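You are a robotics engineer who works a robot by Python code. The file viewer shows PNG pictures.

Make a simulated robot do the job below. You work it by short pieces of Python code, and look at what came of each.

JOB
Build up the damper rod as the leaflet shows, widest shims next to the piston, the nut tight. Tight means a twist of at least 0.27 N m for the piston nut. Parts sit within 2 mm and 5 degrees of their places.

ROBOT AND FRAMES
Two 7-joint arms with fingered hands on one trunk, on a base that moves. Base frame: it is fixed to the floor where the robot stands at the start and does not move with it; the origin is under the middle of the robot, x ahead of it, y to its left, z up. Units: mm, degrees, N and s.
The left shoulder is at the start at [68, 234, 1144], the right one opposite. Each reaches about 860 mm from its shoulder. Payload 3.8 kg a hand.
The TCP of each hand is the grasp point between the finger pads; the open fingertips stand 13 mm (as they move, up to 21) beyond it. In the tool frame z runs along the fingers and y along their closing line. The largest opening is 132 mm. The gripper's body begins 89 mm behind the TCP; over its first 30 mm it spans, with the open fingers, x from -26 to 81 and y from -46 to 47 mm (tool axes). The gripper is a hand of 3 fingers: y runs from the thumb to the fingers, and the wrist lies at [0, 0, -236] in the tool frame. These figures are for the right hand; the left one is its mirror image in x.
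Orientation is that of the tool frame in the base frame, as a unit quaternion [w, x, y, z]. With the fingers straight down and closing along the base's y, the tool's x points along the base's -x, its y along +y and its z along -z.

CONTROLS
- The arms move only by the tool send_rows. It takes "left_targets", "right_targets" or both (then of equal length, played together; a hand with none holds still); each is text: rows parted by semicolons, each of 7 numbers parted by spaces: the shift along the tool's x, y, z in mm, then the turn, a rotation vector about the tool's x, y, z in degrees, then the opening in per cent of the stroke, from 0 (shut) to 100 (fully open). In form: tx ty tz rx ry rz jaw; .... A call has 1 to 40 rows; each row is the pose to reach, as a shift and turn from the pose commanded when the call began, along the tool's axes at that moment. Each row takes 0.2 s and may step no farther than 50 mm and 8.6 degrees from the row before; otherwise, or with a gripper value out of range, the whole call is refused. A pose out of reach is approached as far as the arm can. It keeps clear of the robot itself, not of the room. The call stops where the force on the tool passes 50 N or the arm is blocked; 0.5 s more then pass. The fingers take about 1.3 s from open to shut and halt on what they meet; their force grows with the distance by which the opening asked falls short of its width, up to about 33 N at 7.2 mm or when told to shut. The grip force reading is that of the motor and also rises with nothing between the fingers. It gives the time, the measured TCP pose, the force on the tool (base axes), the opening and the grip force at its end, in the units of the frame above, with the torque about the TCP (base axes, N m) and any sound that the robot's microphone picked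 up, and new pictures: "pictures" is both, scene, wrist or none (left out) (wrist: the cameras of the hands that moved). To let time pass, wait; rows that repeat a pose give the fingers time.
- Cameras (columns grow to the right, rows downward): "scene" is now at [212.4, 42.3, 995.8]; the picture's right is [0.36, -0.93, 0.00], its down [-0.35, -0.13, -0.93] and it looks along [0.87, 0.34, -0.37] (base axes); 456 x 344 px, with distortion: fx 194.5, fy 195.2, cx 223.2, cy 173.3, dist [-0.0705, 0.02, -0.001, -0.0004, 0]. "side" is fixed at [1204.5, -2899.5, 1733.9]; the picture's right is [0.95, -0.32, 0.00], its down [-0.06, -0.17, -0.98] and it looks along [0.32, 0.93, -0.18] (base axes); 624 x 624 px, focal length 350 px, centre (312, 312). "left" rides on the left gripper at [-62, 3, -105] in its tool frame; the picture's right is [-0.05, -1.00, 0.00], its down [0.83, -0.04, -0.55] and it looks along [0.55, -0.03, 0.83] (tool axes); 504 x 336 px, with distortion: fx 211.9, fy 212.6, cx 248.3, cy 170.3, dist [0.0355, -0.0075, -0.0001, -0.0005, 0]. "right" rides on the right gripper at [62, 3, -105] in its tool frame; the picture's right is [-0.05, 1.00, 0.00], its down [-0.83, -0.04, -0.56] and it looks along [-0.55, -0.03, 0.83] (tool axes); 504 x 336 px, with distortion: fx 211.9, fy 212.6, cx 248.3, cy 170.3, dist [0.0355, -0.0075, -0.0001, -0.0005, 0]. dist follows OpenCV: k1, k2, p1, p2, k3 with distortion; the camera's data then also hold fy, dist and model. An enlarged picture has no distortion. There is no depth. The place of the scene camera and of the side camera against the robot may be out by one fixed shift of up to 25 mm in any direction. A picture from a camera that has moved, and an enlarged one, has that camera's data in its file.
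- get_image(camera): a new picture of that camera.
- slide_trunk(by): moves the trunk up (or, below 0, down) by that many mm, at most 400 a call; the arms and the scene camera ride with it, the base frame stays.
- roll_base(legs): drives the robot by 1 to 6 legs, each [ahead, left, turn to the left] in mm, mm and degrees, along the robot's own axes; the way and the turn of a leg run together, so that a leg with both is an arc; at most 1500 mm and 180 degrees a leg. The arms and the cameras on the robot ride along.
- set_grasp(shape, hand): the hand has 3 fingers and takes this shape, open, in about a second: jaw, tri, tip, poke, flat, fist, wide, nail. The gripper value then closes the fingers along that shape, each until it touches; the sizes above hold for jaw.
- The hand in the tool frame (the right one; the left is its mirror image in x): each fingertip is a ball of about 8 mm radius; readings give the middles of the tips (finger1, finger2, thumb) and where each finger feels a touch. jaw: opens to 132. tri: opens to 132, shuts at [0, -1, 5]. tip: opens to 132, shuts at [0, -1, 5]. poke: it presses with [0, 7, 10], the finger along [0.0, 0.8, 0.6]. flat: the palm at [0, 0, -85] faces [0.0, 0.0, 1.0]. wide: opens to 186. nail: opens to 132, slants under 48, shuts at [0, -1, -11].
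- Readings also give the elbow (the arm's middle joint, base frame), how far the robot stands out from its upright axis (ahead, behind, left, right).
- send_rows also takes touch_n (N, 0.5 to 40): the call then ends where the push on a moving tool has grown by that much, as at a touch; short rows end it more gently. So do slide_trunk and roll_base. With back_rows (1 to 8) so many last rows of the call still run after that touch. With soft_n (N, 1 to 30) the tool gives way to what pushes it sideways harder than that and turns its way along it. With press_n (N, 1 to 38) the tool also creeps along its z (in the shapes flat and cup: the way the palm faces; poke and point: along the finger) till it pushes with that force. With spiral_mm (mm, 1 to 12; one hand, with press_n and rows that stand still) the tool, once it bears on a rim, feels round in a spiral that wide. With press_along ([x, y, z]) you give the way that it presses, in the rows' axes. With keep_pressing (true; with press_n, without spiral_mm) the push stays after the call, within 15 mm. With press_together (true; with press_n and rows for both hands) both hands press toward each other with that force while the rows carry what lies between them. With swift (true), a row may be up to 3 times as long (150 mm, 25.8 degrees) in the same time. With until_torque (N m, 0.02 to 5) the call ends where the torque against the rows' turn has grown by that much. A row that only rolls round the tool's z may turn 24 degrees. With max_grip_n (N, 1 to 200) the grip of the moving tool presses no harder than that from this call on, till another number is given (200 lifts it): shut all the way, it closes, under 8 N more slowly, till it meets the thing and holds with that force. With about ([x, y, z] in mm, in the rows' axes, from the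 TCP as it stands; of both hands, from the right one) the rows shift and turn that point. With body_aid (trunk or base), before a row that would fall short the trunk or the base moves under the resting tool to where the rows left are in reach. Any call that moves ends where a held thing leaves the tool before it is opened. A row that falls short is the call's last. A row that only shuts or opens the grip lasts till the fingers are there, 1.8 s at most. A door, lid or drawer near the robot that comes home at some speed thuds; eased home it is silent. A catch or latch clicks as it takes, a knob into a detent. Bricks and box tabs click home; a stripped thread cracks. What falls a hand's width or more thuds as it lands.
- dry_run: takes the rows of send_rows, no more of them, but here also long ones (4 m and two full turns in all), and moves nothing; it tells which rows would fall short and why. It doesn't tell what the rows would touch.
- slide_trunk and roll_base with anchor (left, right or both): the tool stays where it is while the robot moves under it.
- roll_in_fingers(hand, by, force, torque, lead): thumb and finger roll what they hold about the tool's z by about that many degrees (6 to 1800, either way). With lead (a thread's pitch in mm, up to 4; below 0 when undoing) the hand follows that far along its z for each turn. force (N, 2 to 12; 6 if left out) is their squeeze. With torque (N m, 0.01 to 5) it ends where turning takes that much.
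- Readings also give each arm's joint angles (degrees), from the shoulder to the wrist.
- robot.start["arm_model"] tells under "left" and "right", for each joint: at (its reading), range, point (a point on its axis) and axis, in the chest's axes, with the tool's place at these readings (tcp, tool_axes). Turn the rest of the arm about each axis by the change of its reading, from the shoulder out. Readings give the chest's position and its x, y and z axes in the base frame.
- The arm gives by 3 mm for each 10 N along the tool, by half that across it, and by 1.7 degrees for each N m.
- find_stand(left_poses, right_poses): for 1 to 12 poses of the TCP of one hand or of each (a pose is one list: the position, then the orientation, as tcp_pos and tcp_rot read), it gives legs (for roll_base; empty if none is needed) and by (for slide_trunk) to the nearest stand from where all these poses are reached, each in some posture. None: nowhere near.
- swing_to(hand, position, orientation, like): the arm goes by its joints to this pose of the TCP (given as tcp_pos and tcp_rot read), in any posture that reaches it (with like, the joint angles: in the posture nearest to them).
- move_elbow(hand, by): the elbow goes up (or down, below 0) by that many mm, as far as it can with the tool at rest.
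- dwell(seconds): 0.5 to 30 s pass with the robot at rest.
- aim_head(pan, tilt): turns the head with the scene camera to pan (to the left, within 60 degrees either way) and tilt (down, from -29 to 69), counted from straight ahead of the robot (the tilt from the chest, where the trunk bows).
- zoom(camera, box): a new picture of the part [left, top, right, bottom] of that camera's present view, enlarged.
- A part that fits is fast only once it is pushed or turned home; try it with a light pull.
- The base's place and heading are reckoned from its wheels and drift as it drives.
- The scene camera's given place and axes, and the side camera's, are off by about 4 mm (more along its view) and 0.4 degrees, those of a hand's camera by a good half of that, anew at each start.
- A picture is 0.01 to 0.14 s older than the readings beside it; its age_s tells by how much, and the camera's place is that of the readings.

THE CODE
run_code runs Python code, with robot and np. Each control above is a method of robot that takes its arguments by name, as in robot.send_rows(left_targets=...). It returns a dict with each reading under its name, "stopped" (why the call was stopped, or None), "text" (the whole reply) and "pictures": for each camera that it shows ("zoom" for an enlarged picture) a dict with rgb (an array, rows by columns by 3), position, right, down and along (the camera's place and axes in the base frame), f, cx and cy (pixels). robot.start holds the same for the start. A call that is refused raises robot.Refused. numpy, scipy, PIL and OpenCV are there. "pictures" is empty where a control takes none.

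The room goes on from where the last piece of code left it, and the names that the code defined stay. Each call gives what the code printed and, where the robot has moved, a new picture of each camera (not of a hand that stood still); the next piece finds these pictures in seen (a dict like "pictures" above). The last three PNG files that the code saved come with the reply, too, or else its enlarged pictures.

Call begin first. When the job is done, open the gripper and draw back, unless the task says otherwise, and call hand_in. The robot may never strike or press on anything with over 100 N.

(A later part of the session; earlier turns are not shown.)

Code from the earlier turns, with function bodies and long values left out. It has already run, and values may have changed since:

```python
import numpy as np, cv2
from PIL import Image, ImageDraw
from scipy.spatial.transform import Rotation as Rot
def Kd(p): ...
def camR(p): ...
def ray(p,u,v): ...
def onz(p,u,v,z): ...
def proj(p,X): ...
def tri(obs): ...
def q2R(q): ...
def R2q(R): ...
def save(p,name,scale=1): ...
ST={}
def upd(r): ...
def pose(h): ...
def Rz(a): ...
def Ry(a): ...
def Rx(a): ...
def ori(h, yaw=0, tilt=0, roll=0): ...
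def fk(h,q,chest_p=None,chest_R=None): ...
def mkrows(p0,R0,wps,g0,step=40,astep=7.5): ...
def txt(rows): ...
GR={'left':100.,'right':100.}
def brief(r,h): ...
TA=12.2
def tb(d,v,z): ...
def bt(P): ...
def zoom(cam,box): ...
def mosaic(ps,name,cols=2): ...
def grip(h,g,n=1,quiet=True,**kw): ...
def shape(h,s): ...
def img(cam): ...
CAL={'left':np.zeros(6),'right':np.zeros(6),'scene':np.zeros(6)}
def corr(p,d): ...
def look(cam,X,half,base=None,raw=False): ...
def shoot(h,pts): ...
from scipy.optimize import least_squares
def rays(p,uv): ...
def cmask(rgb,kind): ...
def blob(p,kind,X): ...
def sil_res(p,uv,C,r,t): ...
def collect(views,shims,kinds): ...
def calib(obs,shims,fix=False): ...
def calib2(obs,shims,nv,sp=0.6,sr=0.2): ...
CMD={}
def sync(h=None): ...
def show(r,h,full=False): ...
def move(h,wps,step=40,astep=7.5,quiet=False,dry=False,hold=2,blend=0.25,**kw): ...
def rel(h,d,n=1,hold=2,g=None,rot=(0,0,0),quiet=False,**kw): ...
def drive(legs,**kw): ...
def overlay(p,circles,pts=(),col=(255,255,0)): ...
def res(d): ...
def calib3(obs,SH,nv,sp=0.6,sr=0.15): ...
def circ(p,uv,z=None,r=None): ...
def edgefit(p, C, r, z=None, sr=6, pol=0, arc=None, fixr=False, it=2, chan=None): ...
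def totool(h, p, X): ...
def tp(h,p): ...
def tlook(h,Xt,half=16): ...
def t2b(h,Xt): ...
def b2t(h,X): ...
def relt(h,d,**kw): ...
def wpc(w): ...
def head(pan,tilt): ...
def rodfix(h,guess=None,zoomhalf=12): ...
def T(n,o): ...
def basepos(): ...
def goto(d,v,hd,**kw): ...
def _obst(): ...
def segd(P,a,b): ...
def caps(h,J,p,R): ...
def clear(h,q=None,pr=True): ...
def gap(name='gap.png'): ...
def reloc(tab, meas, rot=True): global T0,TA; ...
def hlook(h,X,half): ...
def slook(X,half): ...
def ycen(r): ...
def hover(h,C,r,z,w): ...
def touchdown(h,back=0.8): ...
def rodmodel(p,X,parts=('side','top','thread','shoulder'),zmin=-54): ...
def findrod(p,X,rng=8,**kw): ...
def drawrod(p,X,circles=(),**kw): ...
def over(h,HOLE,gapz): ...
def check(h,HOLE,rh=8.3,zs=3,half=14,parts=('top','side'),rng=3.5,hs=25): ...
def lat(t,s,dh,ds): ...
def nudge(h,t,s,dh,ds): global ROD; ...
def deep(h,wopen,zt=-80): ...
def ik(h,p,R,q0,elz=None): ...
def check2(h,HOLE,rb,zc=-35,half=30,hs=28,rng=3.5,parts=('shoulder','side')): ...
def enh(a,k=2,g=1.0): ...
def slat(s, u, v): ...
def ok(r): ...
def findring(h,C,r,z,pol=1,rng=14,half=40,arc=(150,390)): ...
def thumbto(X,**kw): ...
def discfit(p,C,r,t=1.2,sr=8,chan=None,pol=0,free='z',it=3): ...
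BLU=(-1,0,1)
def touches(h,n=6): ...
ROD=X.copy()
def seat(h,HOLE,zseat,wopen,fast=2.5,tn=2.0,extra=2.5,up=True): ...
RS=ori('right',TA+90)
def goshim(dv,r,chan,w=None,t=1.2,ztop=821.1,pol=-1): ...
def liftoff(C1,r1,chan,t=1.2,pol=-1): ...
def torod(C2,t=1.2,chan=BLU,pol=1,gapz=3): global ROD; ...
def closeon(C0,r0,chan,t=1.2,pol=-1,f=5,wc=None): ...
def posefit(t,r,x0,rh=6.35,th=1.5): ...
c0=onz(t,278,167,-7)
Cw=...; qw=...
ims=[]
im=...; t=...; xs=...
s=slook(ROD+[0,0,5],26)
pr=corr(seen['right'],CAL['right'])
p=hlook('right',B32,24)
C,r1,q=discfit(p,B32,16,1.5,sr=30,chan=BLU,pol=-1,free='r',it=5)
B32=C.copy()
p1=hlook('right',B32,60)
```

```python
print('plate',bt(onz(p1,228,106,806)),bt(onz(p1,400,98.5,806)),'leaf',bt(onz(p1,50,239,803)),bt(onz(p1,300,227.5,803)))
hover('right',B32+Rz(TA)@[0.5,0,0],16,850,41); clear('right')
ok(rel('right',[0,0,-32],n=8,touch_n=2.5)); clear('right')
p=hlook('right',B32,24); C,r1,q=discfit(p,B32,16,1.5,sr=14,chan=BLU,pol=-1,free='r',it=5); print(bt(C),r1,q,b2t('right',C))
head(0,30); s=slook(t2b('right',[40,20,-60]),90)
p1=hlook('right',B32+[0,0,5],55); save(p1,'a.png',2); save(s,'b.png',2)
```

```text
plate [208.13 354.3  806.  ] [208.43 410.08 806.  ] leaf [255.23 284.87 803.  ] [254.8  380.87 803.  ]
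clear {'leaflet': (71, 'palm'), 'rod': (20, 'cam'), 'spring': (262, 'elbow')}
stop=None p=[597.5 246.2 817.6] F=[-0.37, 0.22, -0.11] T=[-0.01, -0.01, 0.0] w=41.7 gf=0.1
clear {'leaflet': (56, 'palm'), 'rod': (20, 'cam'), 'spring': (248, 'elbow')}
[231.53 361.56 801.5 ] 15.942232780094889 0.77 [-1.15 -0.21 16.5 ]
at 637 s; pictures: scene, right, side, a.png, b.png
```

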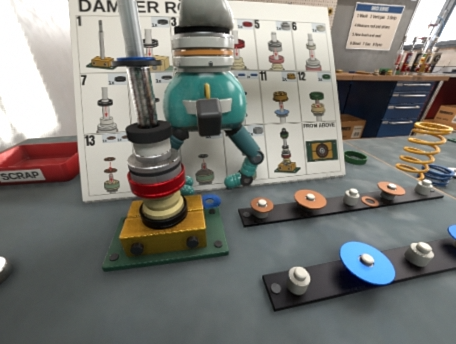

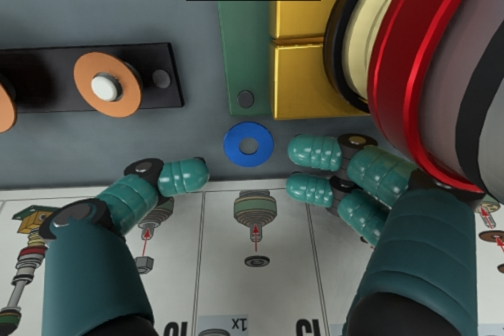

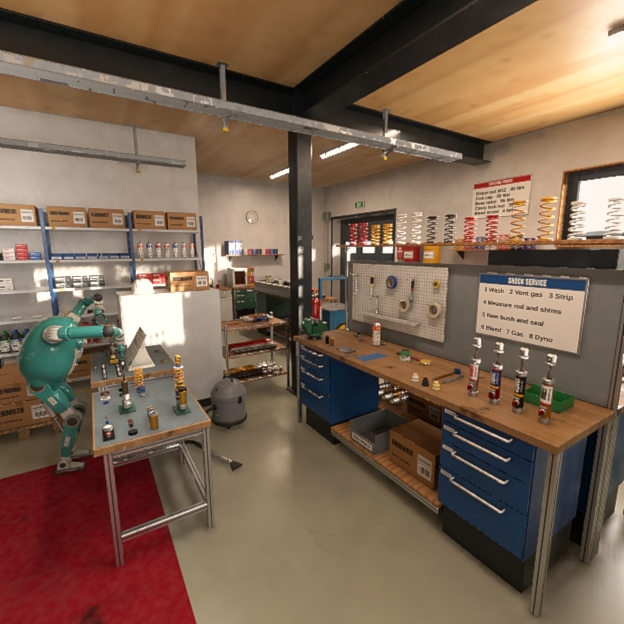

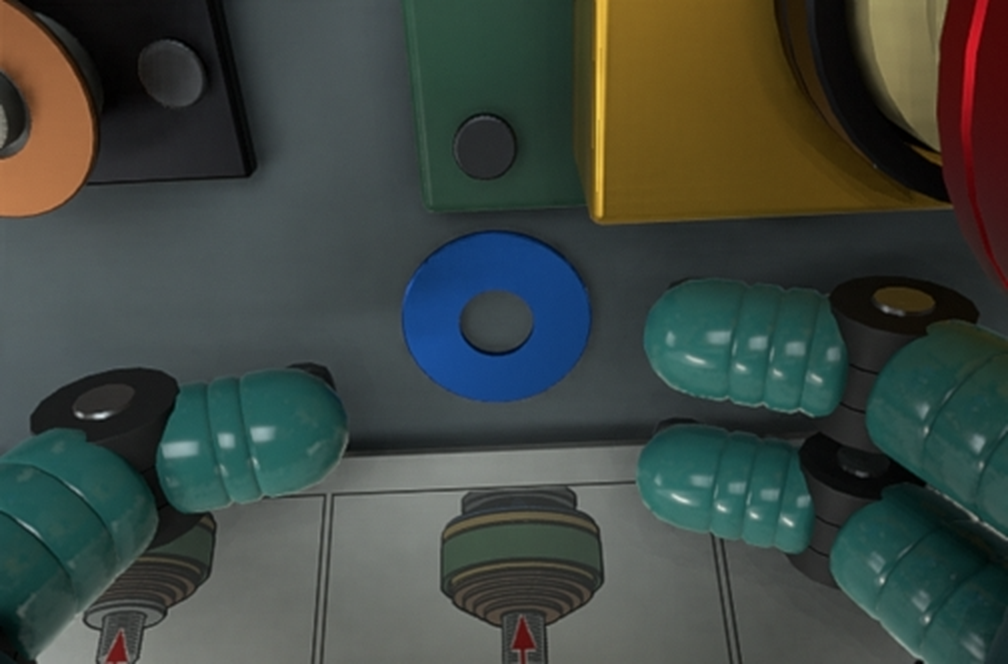

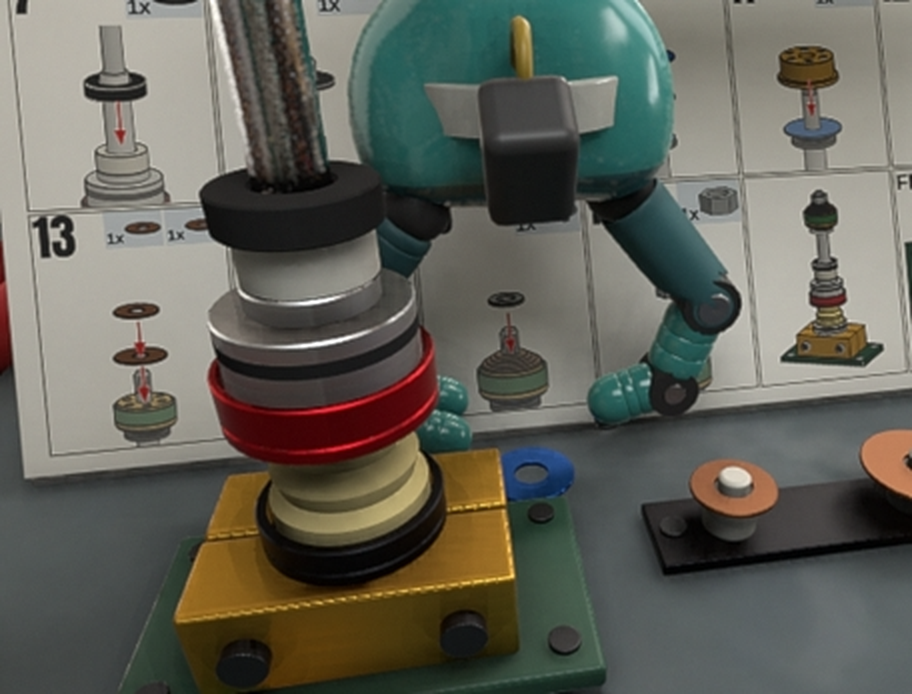

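```python
hover('right',C,16,810,41)
r=rel('right',[0,0,-15],n=12,hold=0,touch_n=2.5)
assert CMD['right'][0][2]<800.5
pa=tlook('right',[0,0,-3],28); Ca,ra,q=discfit(pa,[0,1,-3],16,1.5,sr=16,chan=BLU,pol=-1,free='z',it=5); print(Ca,q)
def nailshut(h,f=5,pn=3,wc=0):
    r=upd(robot.send_rows(**{h+'_targets':txt([[0,0,0,0,0,0,GR[h]]]*3)},press_n=pn)); show(r,h)
    r=upd(robot.send_rows(**{h+'_targets':txt([[0,0,0,0,0,0,wpc(wc)]]*4)},press_n=pn,max_grip_n=f)); GR[h]=wpc(wc); sync(h); show(r,h); print(ST[h+'_fingertips']); return r
nailshut('right')
pb=tlook('right',[0,0,-3],28); s=slook(t2b('right',[0,0,-4]),28)
mosaic([overlay(pa,[(Ca,16)]),pb,s],'a.png',3)
```

```text
stop=Y:stopped in row 12 (right hand): the force on the tool changed by as much as was asked; the commanded pose now  p=[598.6 245.  796.9] F=[0.2, -0.9, 2.7] T=[0.03, 0.02, -0.02] w=40.3 gf=0.1
   | right_touch: [[13.7, 24.3, -2.7], [-8.2, 24.0, -3.7], -]
[-0.49  1.63 -3.06] 0.79
stop=None p=[598.8 243.7 798. ] F=[-0.49, 0.47, 2.34] T=[0.05, 0.05, -0.05] w=40.3 gf=0.0
   | right_touch: [[12.4, 24.5, -2.0], [-8.7, 24.2, -1.9], -]
stop=None p=[599.6 244.3 798.2] F=[-0.16, 0.78, 2.49] T=[-0.01, 0.04, -0.03] w=21.6 gf=5.5
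   | right_touch: [[8.7, 13.5, -4.0], [-8.2, 12.7, -3.1], [-0.3, -16.9, -3.2]]
[[11.9, 18.2, -10.6], [-11.6, 17.7, -10.6], [0.3, -23.2, -11.5]]
at 644 s; pictures: scene, right, side, a.png
```

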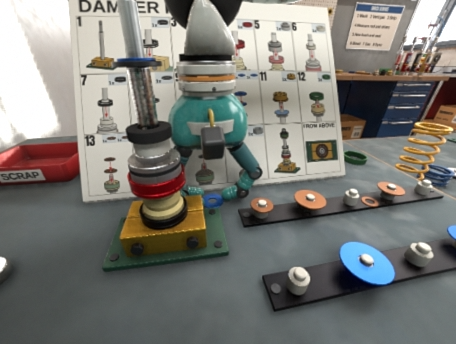

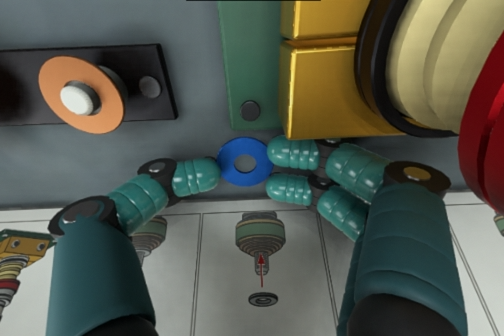

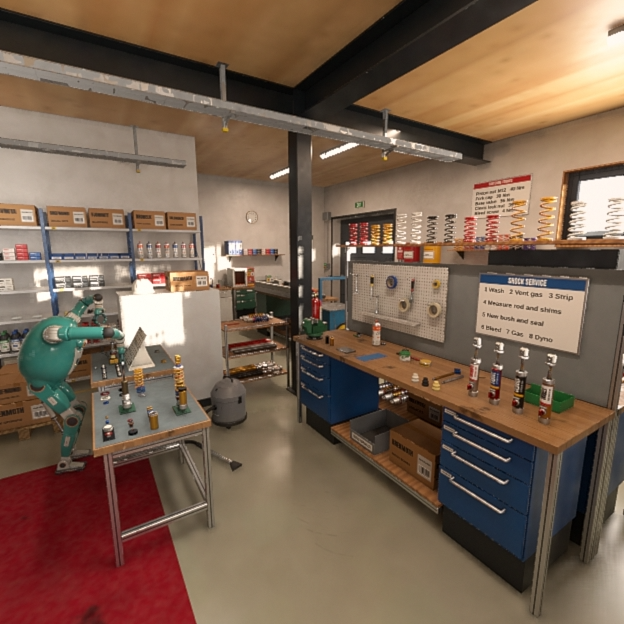

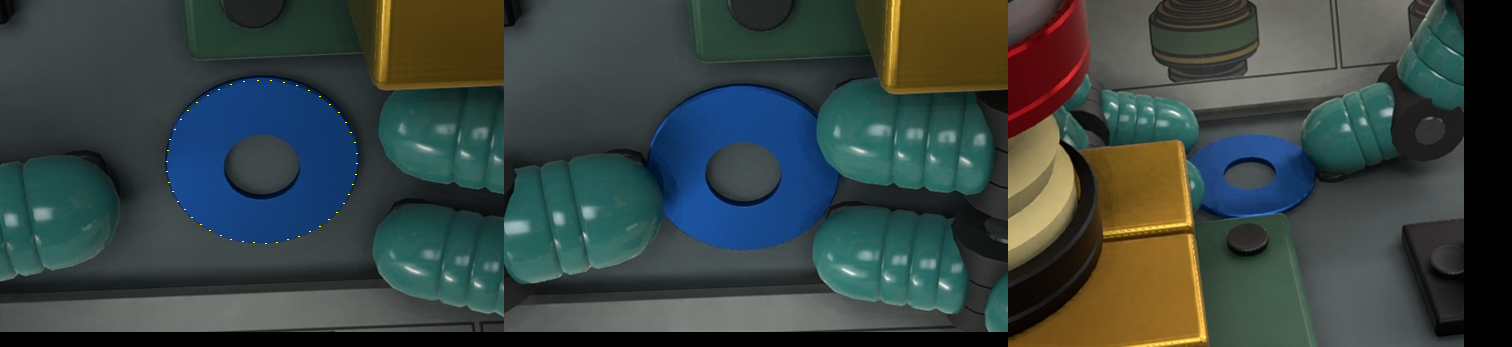

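```python
h='right'
r=ok(rel(h,[0,0,6],n=3,hold=1))
print(touches(h,4))
r=ok(rel(h,[0,0,10],n=2,hold=1))
print(touches(h,4))
t0=tlook(h,[-1,-1,-3],24); x,q,im=posefit(t0,15.9,[-1,-1,-3.5,0,0]); print(x,q)
robot.dwell(seconds=10); print(touches(h,4), ST['right_grip_width'])
t1=tlook(h,[-1,-1,-3],24); x1,q1,im1=posefit(t1,15.9,x); print(x1,q1)
mosaic([im,im1],'a.png')
```

```text
stop=None p=[599.5 242.8 802.1] F=[-0.1, 0.0, -1.2] T=[-0.02, 0.03, 0.01] w=21.5 gf=5.6
   | right_touch: [[6.5, 12.8, -3.3], [-7.0, 13.5, -2.9], [-0.2, -16.7, -3.3]]
[[  6.98  13.    -2.8 ]
 [ -6.97  12.9   -2.9 ]
 [ -0.17 -16.8   -2.87]]
stop=None p=[599.1 244.1 811.8] F=[0.0, 0.5, 0.8] T=[0.05, -0.03, -0.01] w=21.5 gf=5.3
   | right_touch: [[7.2, 13.2, -2.8], [-7.3, 13.4, -3.4], [-0.1, -16.7, -2.7]]
[[  7.2   13.03  -4.12]
 [ -6.7   12.1   -2.6 ]
 [  0.2  -18.4   -3.03]]
[-0.47 -2.68 -4.7  -1.89  1.17] 0.78
[[  7.2   13.98  -1.88]
 [ -7.05  13.12  -2.35]
 [ -0.02 -16.65  -3.15]] 21.2
[-0.35 -2.09 -4.72 -0.4   0.02] 0.77
at 662 s; pictures: scene, right, side, a.png
```

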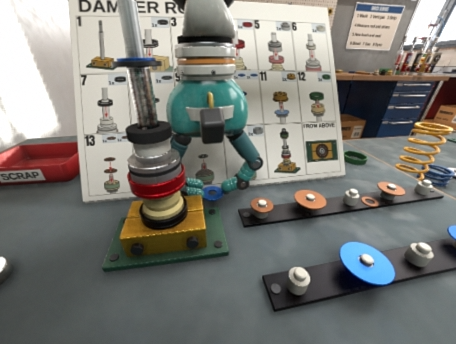

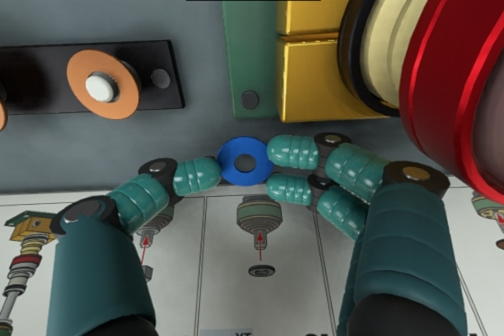

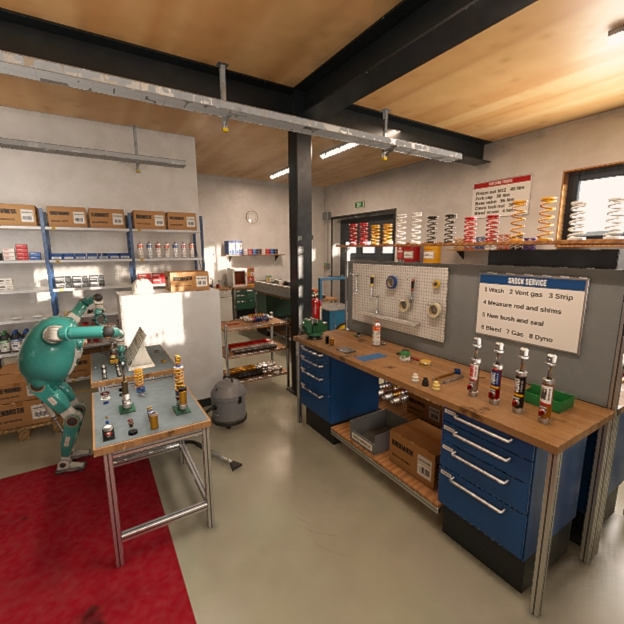

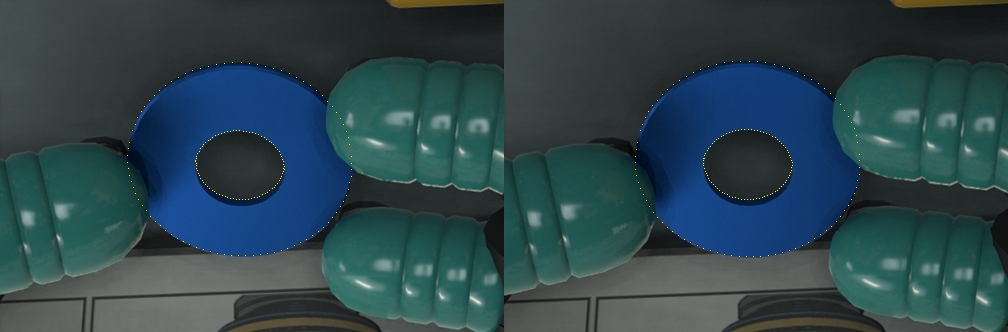

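```python
Rg=ori('right',TA+100)
p=bt(CMD[h][0]); print(p)
W1=[(tb(p[0],p[1]-3,850),None,None),(tb(p[0]-5,p[1]-25,900),None,None),(tb(215,320,1000),None,None),(tb(200,320,1055),None,None)]
r=move(h,W1,step=10,dry=True)
W2=[(tb(170,330,1058),Rg,None),(ROD-Rg@np.array([30,-1,20.]),None,None)]
r=move(h,W1+W2,step=20,dry=True)
```

```text
[231.58 360.66 814.2 ]
every row is in reach
every row is in reach
at 662 s; pictures: scene, side
```

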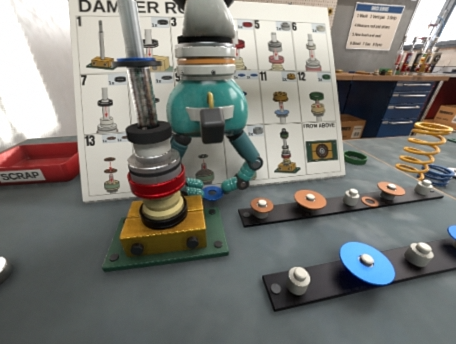

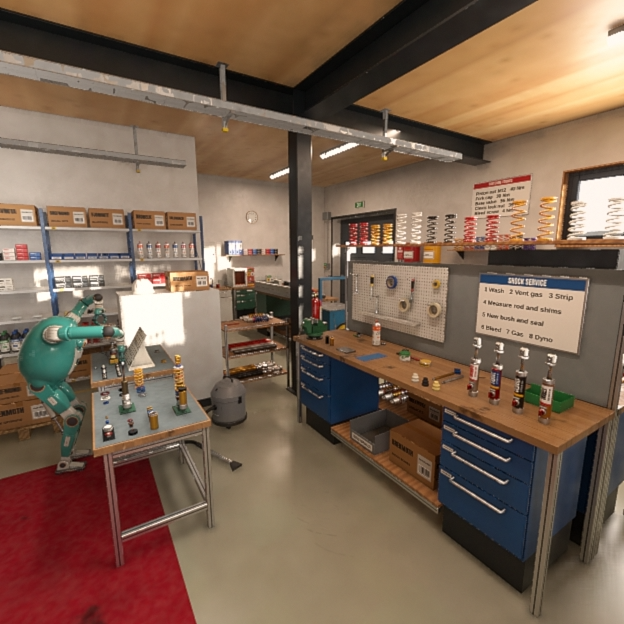

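```python
ok(move(h,W1,step=10,hold=1)); clear(h)
t1=tlook(h,[-1,-1,-3],24); x2,q2,im2=posefit(t1,15.9,x1); print(x2,q2)
assert q2>0.5
head(8,8)
ok(move(h,W2,step=20,quiet=True))
t1=hlook('right',ROD-[0,0,15],18); X,sc=findrod(t1,ROD,rng=8); print('rod',bt(X),sc)
t2=tlook(h,[-1,-1,-3],24); x3,q3,im3=posefit(t2,15.9,x2); print(x3,q3)
mosaic([im2,im3,drawrod(t1,X)],'a.png',3)
```

```text
stop=None p=[ 578.7  197.5 1052.7] F=[-0.6, -0.2, 0.2] T=[-0.02, 0.01, -0.02] w=21.3 gf=3.1 q=[123.3, 48.8, -73.7, 105.5, 111.4, -93.0, -14.8] el=[  98.15   40.05 1265.2 ]
   | right_touch: [[6.5, 13.4, -2.6], [-7.1, 12.8, -3.3], [-0.8, -17.3, -3.1]]
clear {'leaflet': (193, 'palm'), 'rod': (133, 'palm'), 'spring': (350, 'elbow')}
[-0.74 -2.17 -4.06 -1.09 -0.93] 0.75
rod [ 171.41  416.65 1028.  ] 0.57
[-0.66 -2.36 -4.4  -0.97  2.44] 0.83
at 673 s; pictures: scene, right, side, a.png
```

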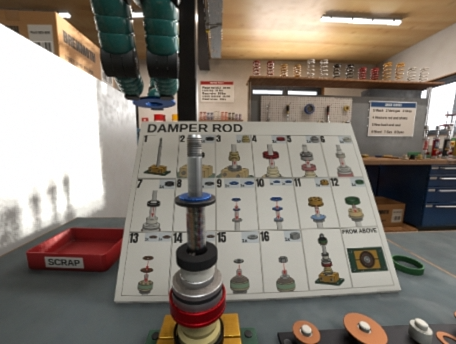

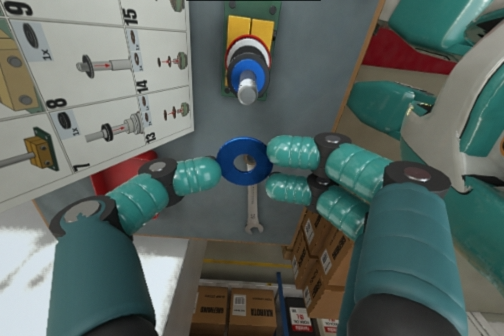

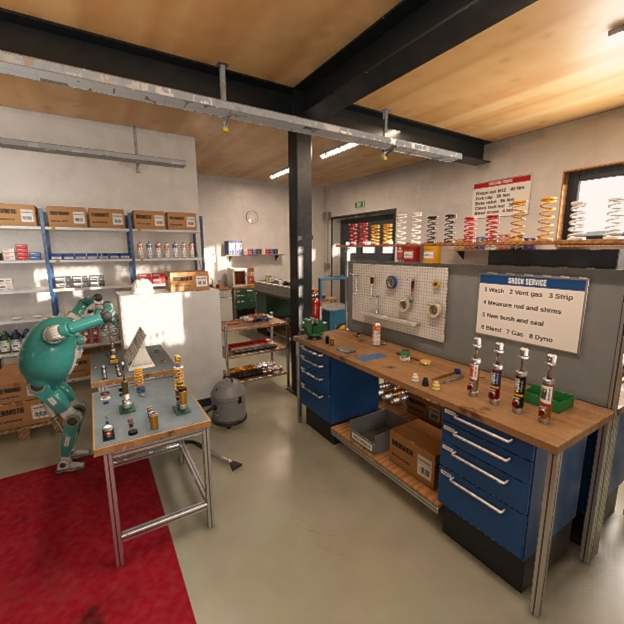

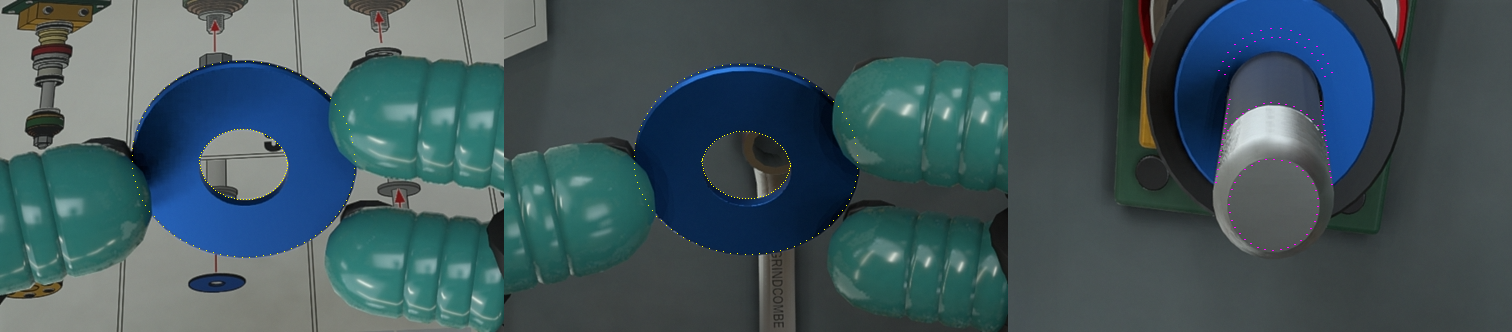

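```python
ROD=X.copy(); HOLE=np.array([x3[0],x3[1],x3[2]+1.5])
ok(over(h,HOLE,2)); t_,s_,X=check(h,HOLE,rh=6.35,parts=('top',),hs=22)
```

```text
rod-hole (tool) [-0.46 -1.27  2.  ] 0.54
at 676 s; pictures: scene, right, side, a.png
```

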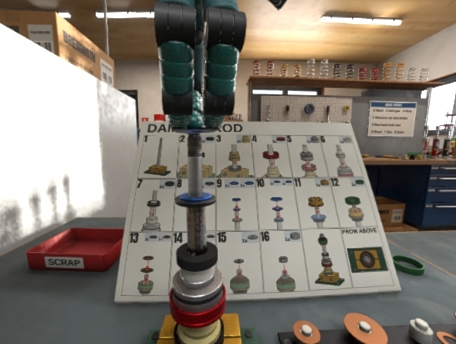

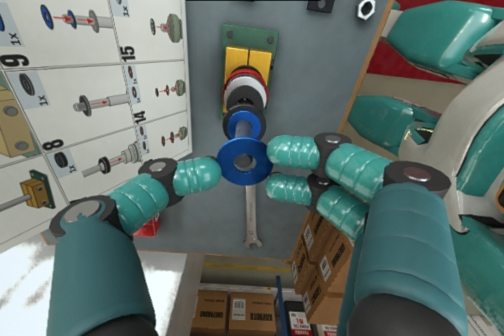

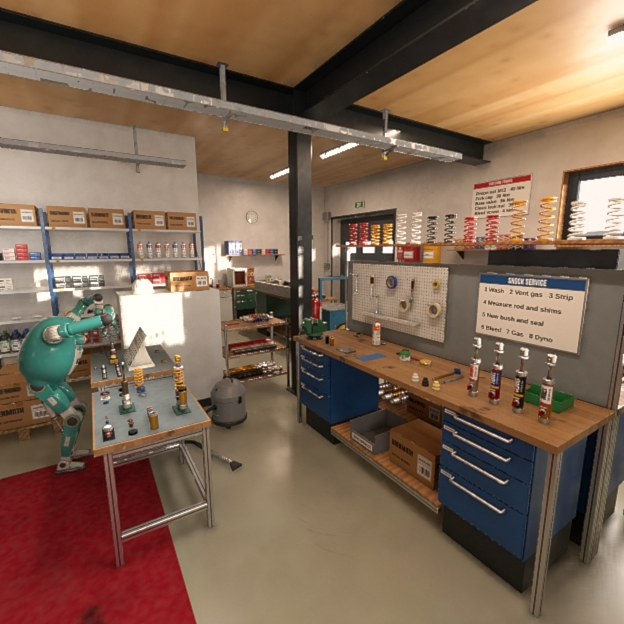

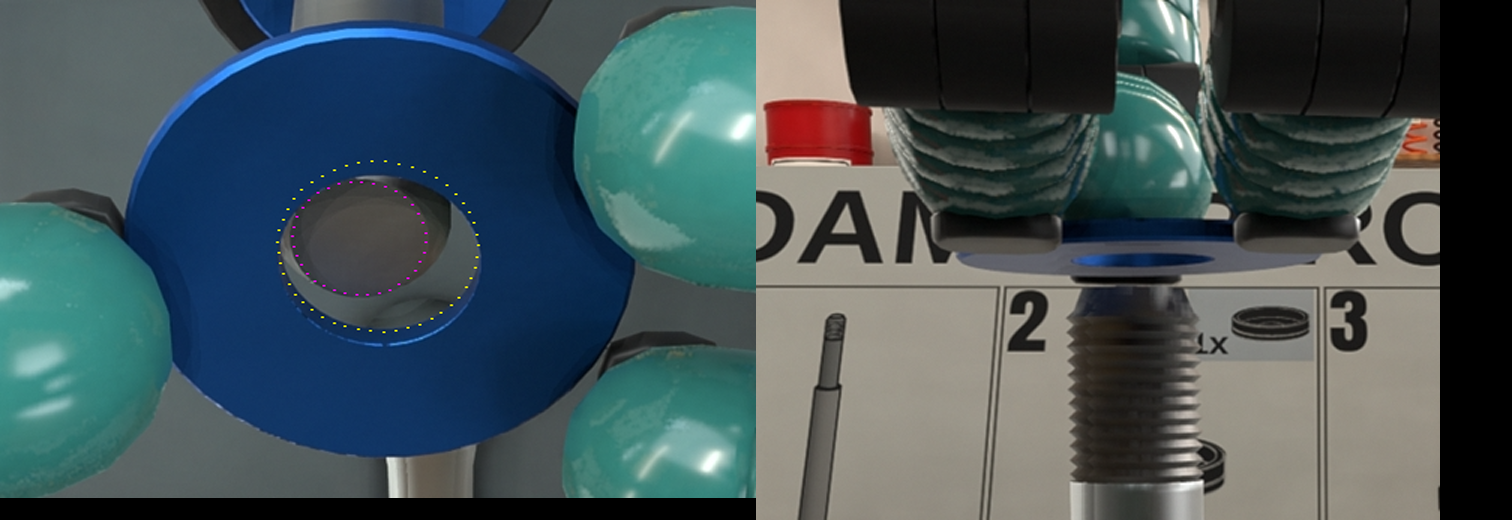

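```python
nudge(h,t_,s_,-1.3,-0.7); ok(rel(h,[0,0,-1.5],n=2,touch_n=2,quiet=True)); t_,s_,X=check(h,HOLE,rh=6.35,parts=('top',),hs=22)
```

```text
rod-hole (tool) [0.57 0.78 0.5 ] 0.67
at 677 s; pictures: scene, side, a.png
```

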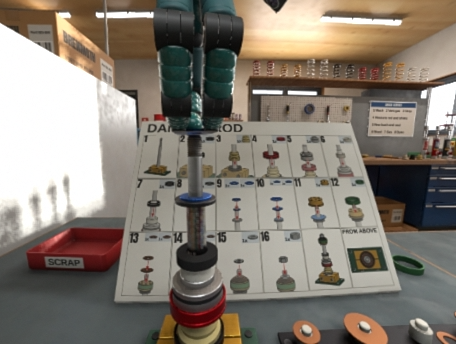

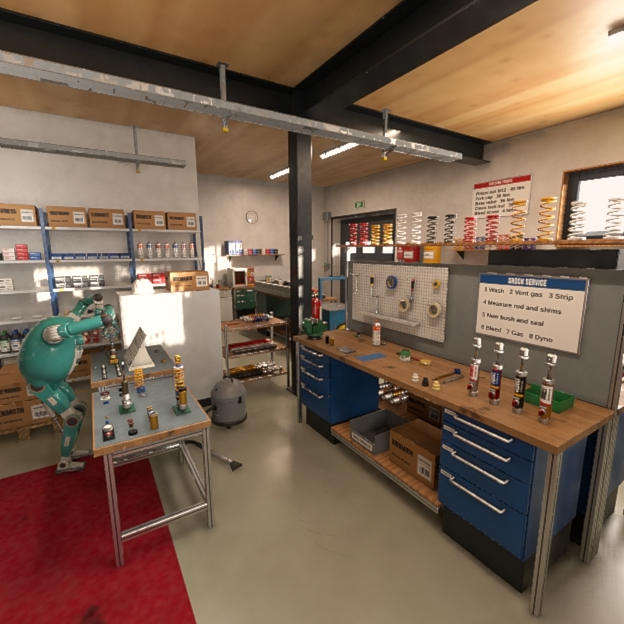

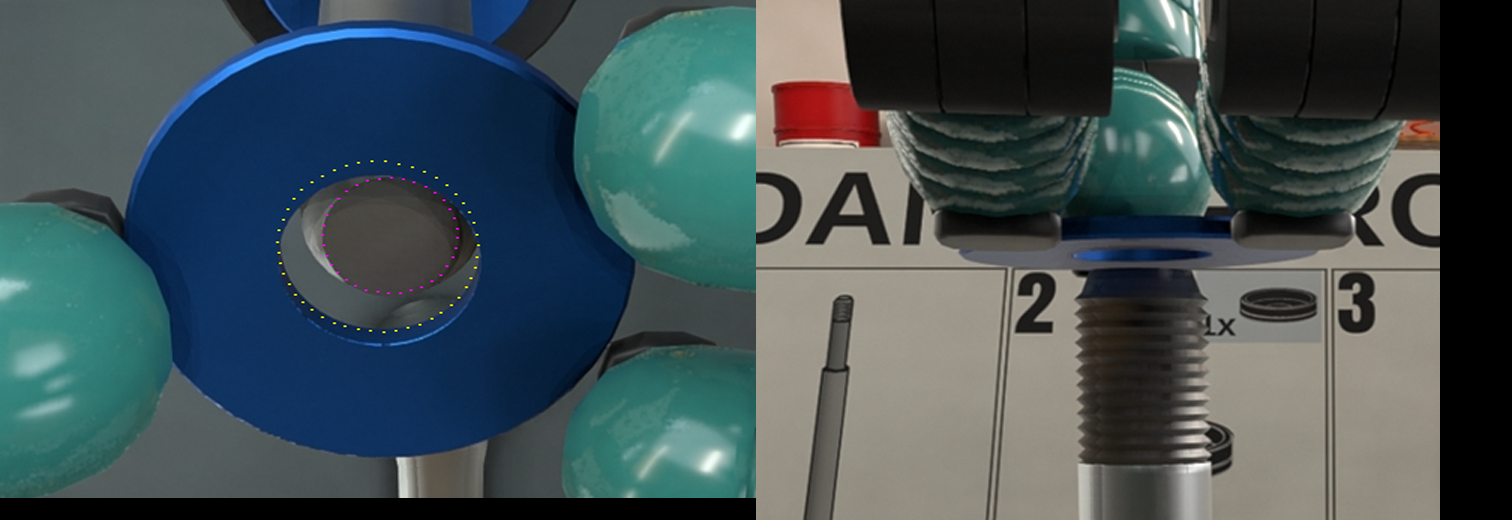

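```python
nudge(h,t_,s_,0.6,0.2)
r=rel(h,[0,0,-8],n=10,touch_n=2.5,hold=1)
Hb=t2b(h,HOLE); print(Hb[2]); t=hlook(h,Hb,16); s=slook(Hb,22); mosaic([t,s],'a.png')
```

```text
stop=Y:stopped in row 11 (right hand): the force on the tool changed by as much as was asked; the commanded pose now  p=[ 528.2  283.6 1017.2] F=[0.5, 1.5, 0.5] T=[-0.03, -0.01, -0.01] w=21.5 gf=4.5
   | right_touch: [[6.8, 14.7, -3.0], [-6.9, 12.5, -3.5], [0.0, -17.5, -2.4]]
1020.0962525502755
at 681 s; pictures: scene, right, side, a.png
```

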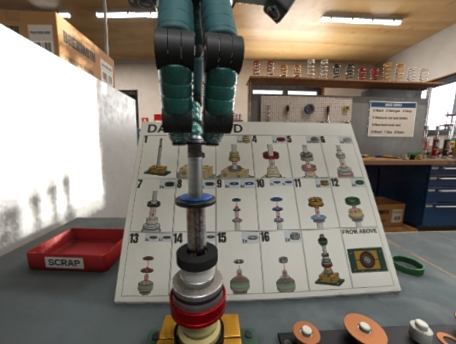

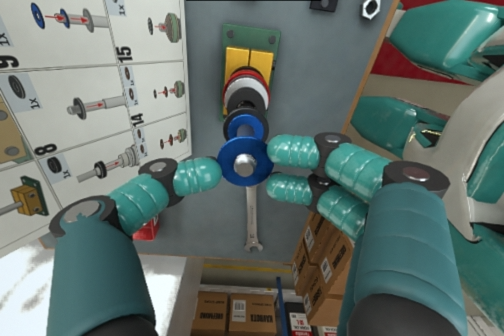

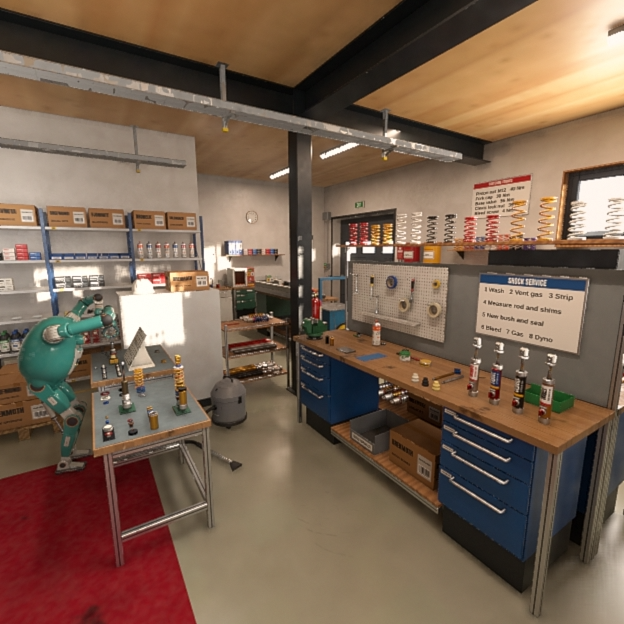

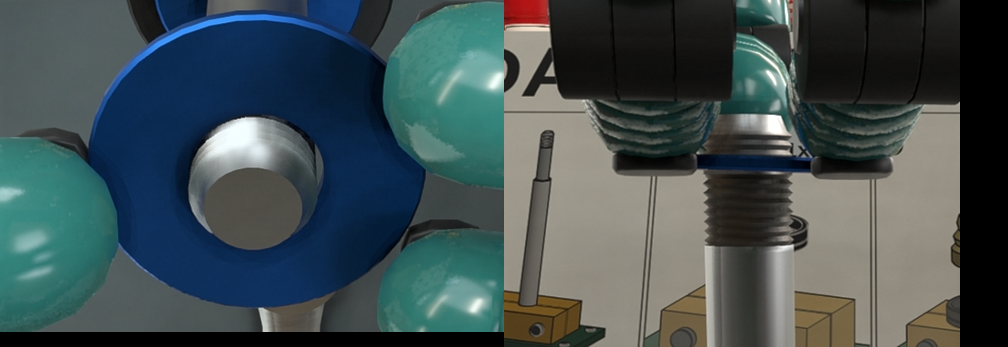

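```python
print(seat(h,HOLE,977.5,34,fast=2.0,tn=2.5))
```

```text
stop=Y:stopped in row 10 (right hand): the force on the tool changed by as much as was asked; the commanded pose now  p=[ 529.1  283.8 1001.3] F=[0.0, -0.2, -0.5] T=[0.0, -0.01, -0.01] w=21.5 gf=5.6
   | right_touch: [[6.8, 13.5, -3.0], [-7.5, 12.4, -2.2], [0.1, -17.0, -2.8]]
early stop, bottom at 1004.1962525502754
False
at 683 s; pictures: scene, right, side
```

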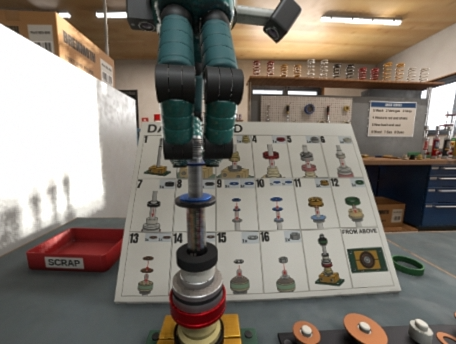

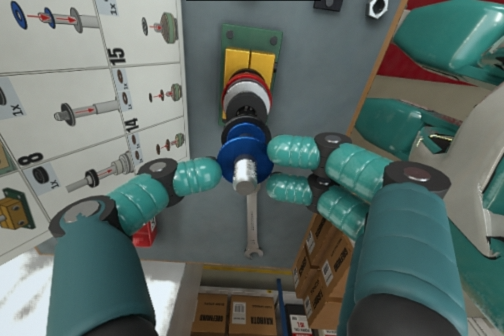

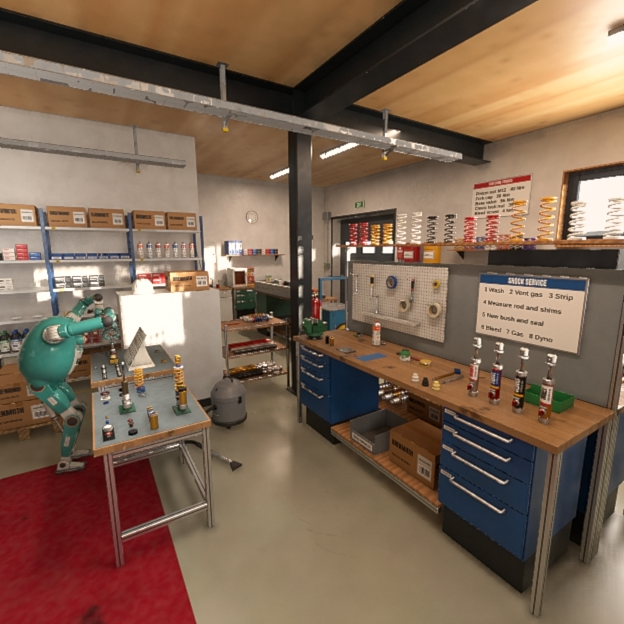

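```python
def seat2(h,HOLE,zseat,wopen,fast=2.0,tn=3.0,extra=2.0,zup=1062,hs=26):
    for k in range(5):
        dz=t2b(h,HOLE)[2]-zseat
        if dz<=4.5: break
        r=rel(h,[0,0,-(dz-4)],n=int((dz-4)/fast)+1,touch_n=4,hold=0,quiet=True)
        if r['stopped']:
            r=upd(robot.dwell(seconds=0.6)); F=np.array(ST[h+'_mean force']); print('stop at',round(t2b(h,HOLE)[2],1),F)
            if np.linalg.norm(F)>3: return False
    dz=t2b(h,HOLE)[2]-zseat+extra
    r=rel(h,[0,0,-dz],n=int(dz/0.7)+1,touch_n=tn,hold=0); print('bottom at',t2b(h,HOLE)[2])
    s=slook([ROD[0],ROD[1],zseat+3],hs)
    r=grip(h,wpc(wopen),n=3); show(r,h)
    ok(rel(h,[0,0,zup-CMD[h][0][2]],n=8,touch_n=4,quiet=True))
    s2=slook([ROD[0],ROD[1],zseat+3],hs); t2=hlook(h,[ROD[0],ROD[1],zseat+3],30)
    mosaic([s,s2,t2],'a.png',3); return True
print(seat2(h,HOLE,977.5,36))
```

```text
stop=Y:stopped in row 9 (right hand): the force on the tool changed by as much as was asked; the commanded pose now l p=[528.4 284.  975. ] F=[-0.1, 1.1, 0.4] T=[0.02, -0.01, 0.0] w=21.0 gf=4.9
   | right_touch: [[9.2, 12.8, -4.9], [-9.5, 12.3, -4.2], [-0.8, -16.8, -4.4]]
bottom at 977.8962525502754
stop=None p=[528.4 284.  975.1] F=[-0.05, -0.05, 0.28] T=[0.04, 0.02, 0.0] w=35.4 gf=0.1
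True
at 694 s; pictures: scene, right, side, a.png
```

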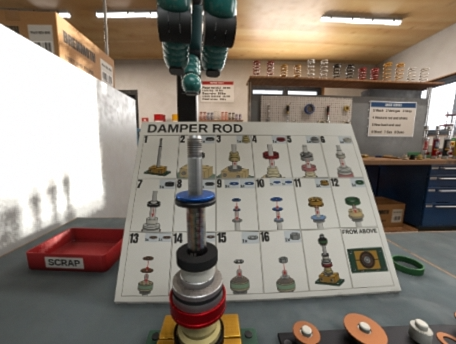

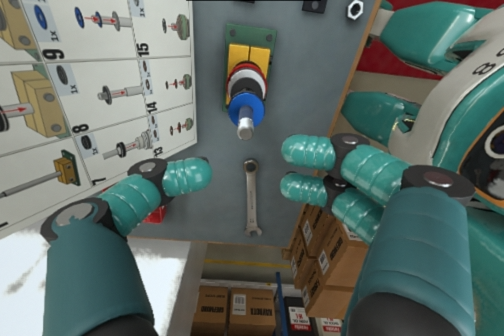

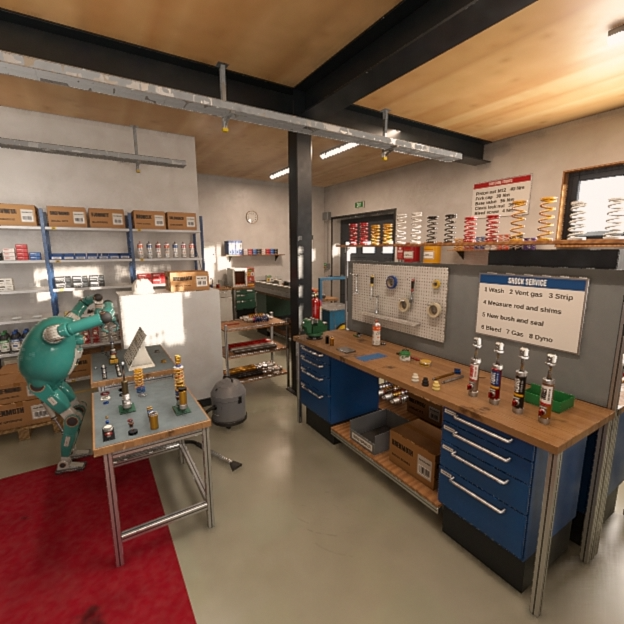

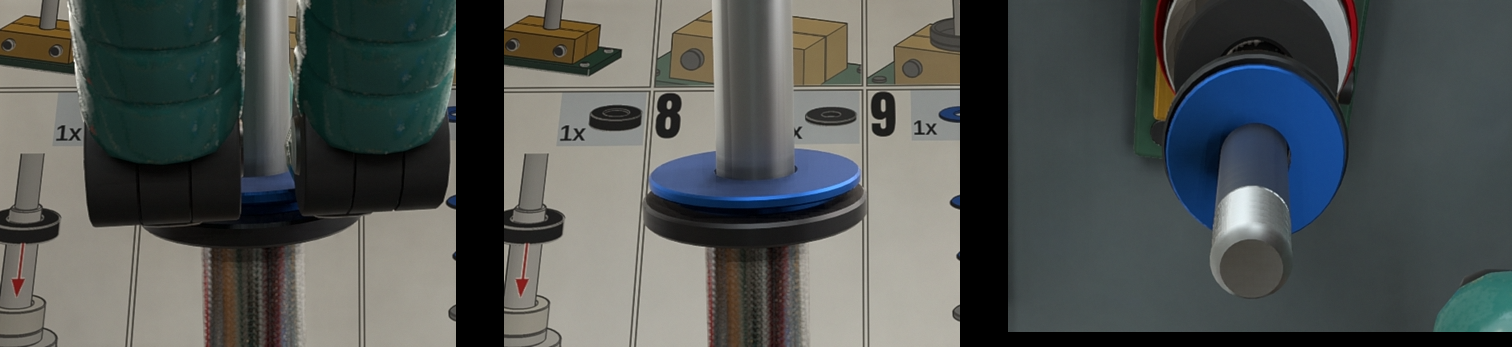

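```python
def posefit(t,r,x0,rh=6.35,th=1.5,chan=BLU,srs=(22,12,6,3),hole=True):
    g=np.asarray(t['rgb']).astype(np.float32)@np.array(chan,np.float32); g=cv2.GaussianBlur(g,(0,0),1.0)
    a=np.radians(np.arange(0,360,4.)); E=np.c_[np.cos(a),np.sin(a),0*a]; x=np.array(x0,float)
    def model(x):
        R=Rot.from_rotvec(np.radians([x[3],x[4],0])).as_matrix(); Er=E@R.T; n=R[:,2]; o=t['position']-x[:3]
        vis=(Er@o>r); P1=x[:3]+r*Er+np.outer(vis,n*th); vis2=(Er@o<rh); P2=x[:3]+rh*Er+np.outer(vis2,n*th)
        return (np.r_[P1,P2],np.r_[Er,-Er]) if hole else (P1,Er)
    for sr in srs:
        P,N=model(x); uv=proj(t,P); n=proj(t,P+.1*N)-uv; n/=np.linalg.norm(n,axis=1)[:,None]
        s=np.arange(-sr,sr+.01,.5); XY=uv[:,None,:]+s[None,:,None]*n[:,None,:]
        d=-np.gradient(cv2.remap(g,XY[...,0].astype(np.float32),XY[...,1].astype(np.float32),cv2.INTER_LINEAR),axis=1); pts=uv+s[d.argmax(1)][:,None]*n
        q=least_squares(lambda y:((proj(t,model(y)[0])-pts)*n).sum(1),x,loss='cauchy',f_scale=max(0.7,sr/5)); x=q.x
    im=Image.fromarray(np.asarray(t['rgb'])); dd=ImageDraw.Draw(im)
    for u,v in proj(t,model(x)[0]): dd.point((u,v),fill=(255,255,0))
    return x,round(float(np.mean(np.abs(q.fun)<1)),2),np.array(im)
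def gonail(dv,r,chan,w=None,t=1.4,ztop=821.3,pol=-1,zt=-4.3,yc=-2.0):
    h='right'; w=w or min(2*r+5,46)
    ok(move(h,[(tb(160,350,1065),None,None),(tb(dv[0]+20,min(dv[1],250),960),RS,wpc(w)),(tb(dv[0],dv[1],850),None,None)],step=30,quiet=True))
    C=tb(dv[0],dv[1],ztop); p=hlook(h,C,r+10); C,r1,q=discfit(p,C,r,t,sr=26,chan=chan,pol=pol,free='r',it=5); print('far',bt(C),round(r1,2),q); assert q>0.5 and abs(r1-r)<0.9
    def hov(z):
        p,R=CMD[h]; d=np.array([C[0],C[1],z])-R@np.array([-0.3,yc,0])-p
        return ok(rel(h,d,n=max(1,int(np.ceil(np.linalg.norm(d)/8))),quiet=True))
    hov(828)
    p=hlook(h,C,r+8); C,r1,q=discfit(p,C,r,t,sr=16,chan=chan,pol=pol,free='r',it=4); print('mid',bt(C),round(r1,2),q); assert q>0.5
    hov(824); ok(rel(h,[0,0,ztop-t/2+zt-CMD[h][0][2]],n=4,touch_n=3,quiet=True))
    p0=tlook(h,[0,yc,zt],r+8); C0,r0,q=discfit(p0,[0,yc,zt-t/2],r,t,sr=16,chan=chan,pol=pol,free='r',it=4); print('at',C0,round(r0,2),q,'z meas',pose(h)[0][2],'w',ST['right_grip_width'])
    s=slook(t2b(h,[0,yc,zt]),r+14)
    mosaic([p0,s],'a.png'); return C0,r0,p0
print(RS is not None); head(-35,35)
C0,r0,p0=gonail((94,104),18.8,BLU)
```

```text
True
far [ 94.91 103.17 821.3 ] 18.82 0.91
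mid [ 94.12 106.67 821.3 ] 19.15 0.81
at [ 0.03 -2.32 -5.  ] 19.2 0.8 z meas 814.9 w 40.4
at 703 s; pictures: scene, right, side, a.png
```

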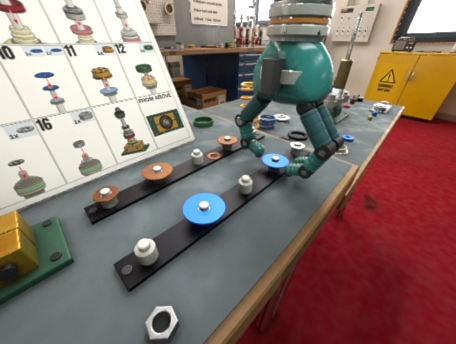

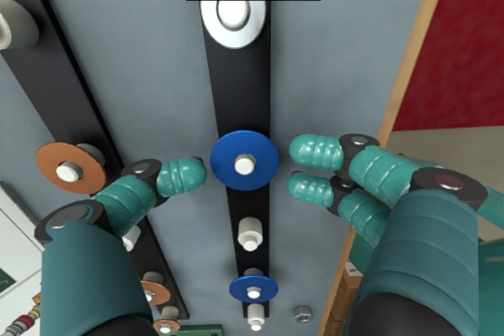

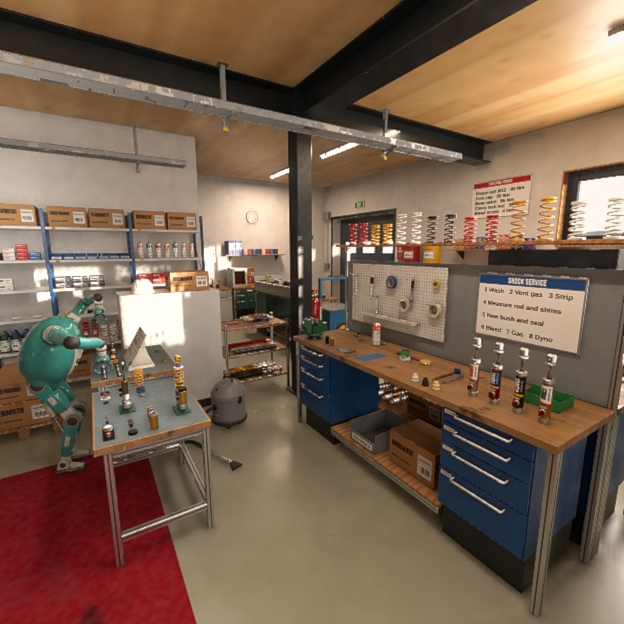

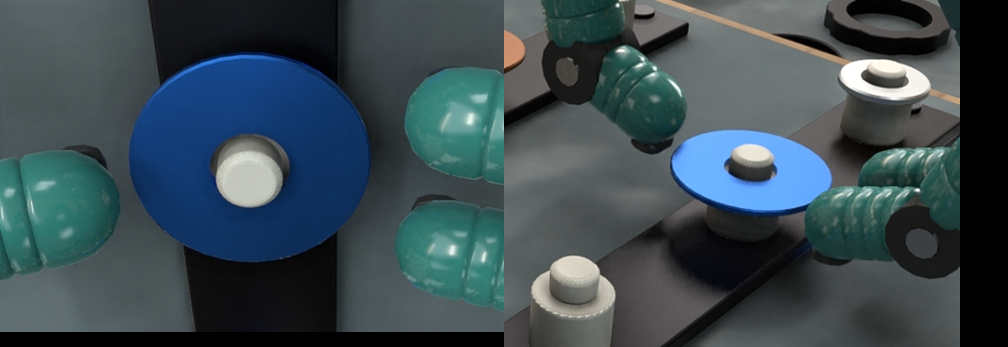

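```python
ok(relt(h,[1.0,0,-1.3],quiet=True))
p0=tlook(h,[0,-2,-4],27); C0,r0,q=discfit(p0,[0,-2,-5],18.9,1.4,sr=12,chan=BLU,pol=-1,free='z',it=4); print(C0,q,pose(h)[0][2])
r=grip(h,0,n=3,max_grip_n=5); show(r,h); print(touches(h,4))
t1=tlook(h,[0,-2,-4],27); x1,q1,im1=posefit(t1,18.9,[0,-2,-4.8,0,0],hole=False); print(x1,q1)
s=slook(t2b(h,[0,-2,-4]),32); mosaic([im1,s],'a.png')
```

```text
[ 0.37 -2.6  -4.9 ] 0.85 816.5
stop=None p=[519.  -36.7 816.6] F=[0.07, 0.44, 0.29] T=[0.0, 0.01, -0.02] w=25.6 gf=2.9
   | right_touch: [[6.9, 17.4, -2.9], [-8.4, 13.9, -3.3], [2.8, -20.8, -2.9]]
[[  6.95  17.33  -2.97]
 [ -7.9   13.92  -3.88]
 [  2.25 -21.3   -2.73]]
[ 1.56 -2.4  -5.   -1.29  0.39] 0.69
at 708 s; pictures: scene, right, side, a.png
```

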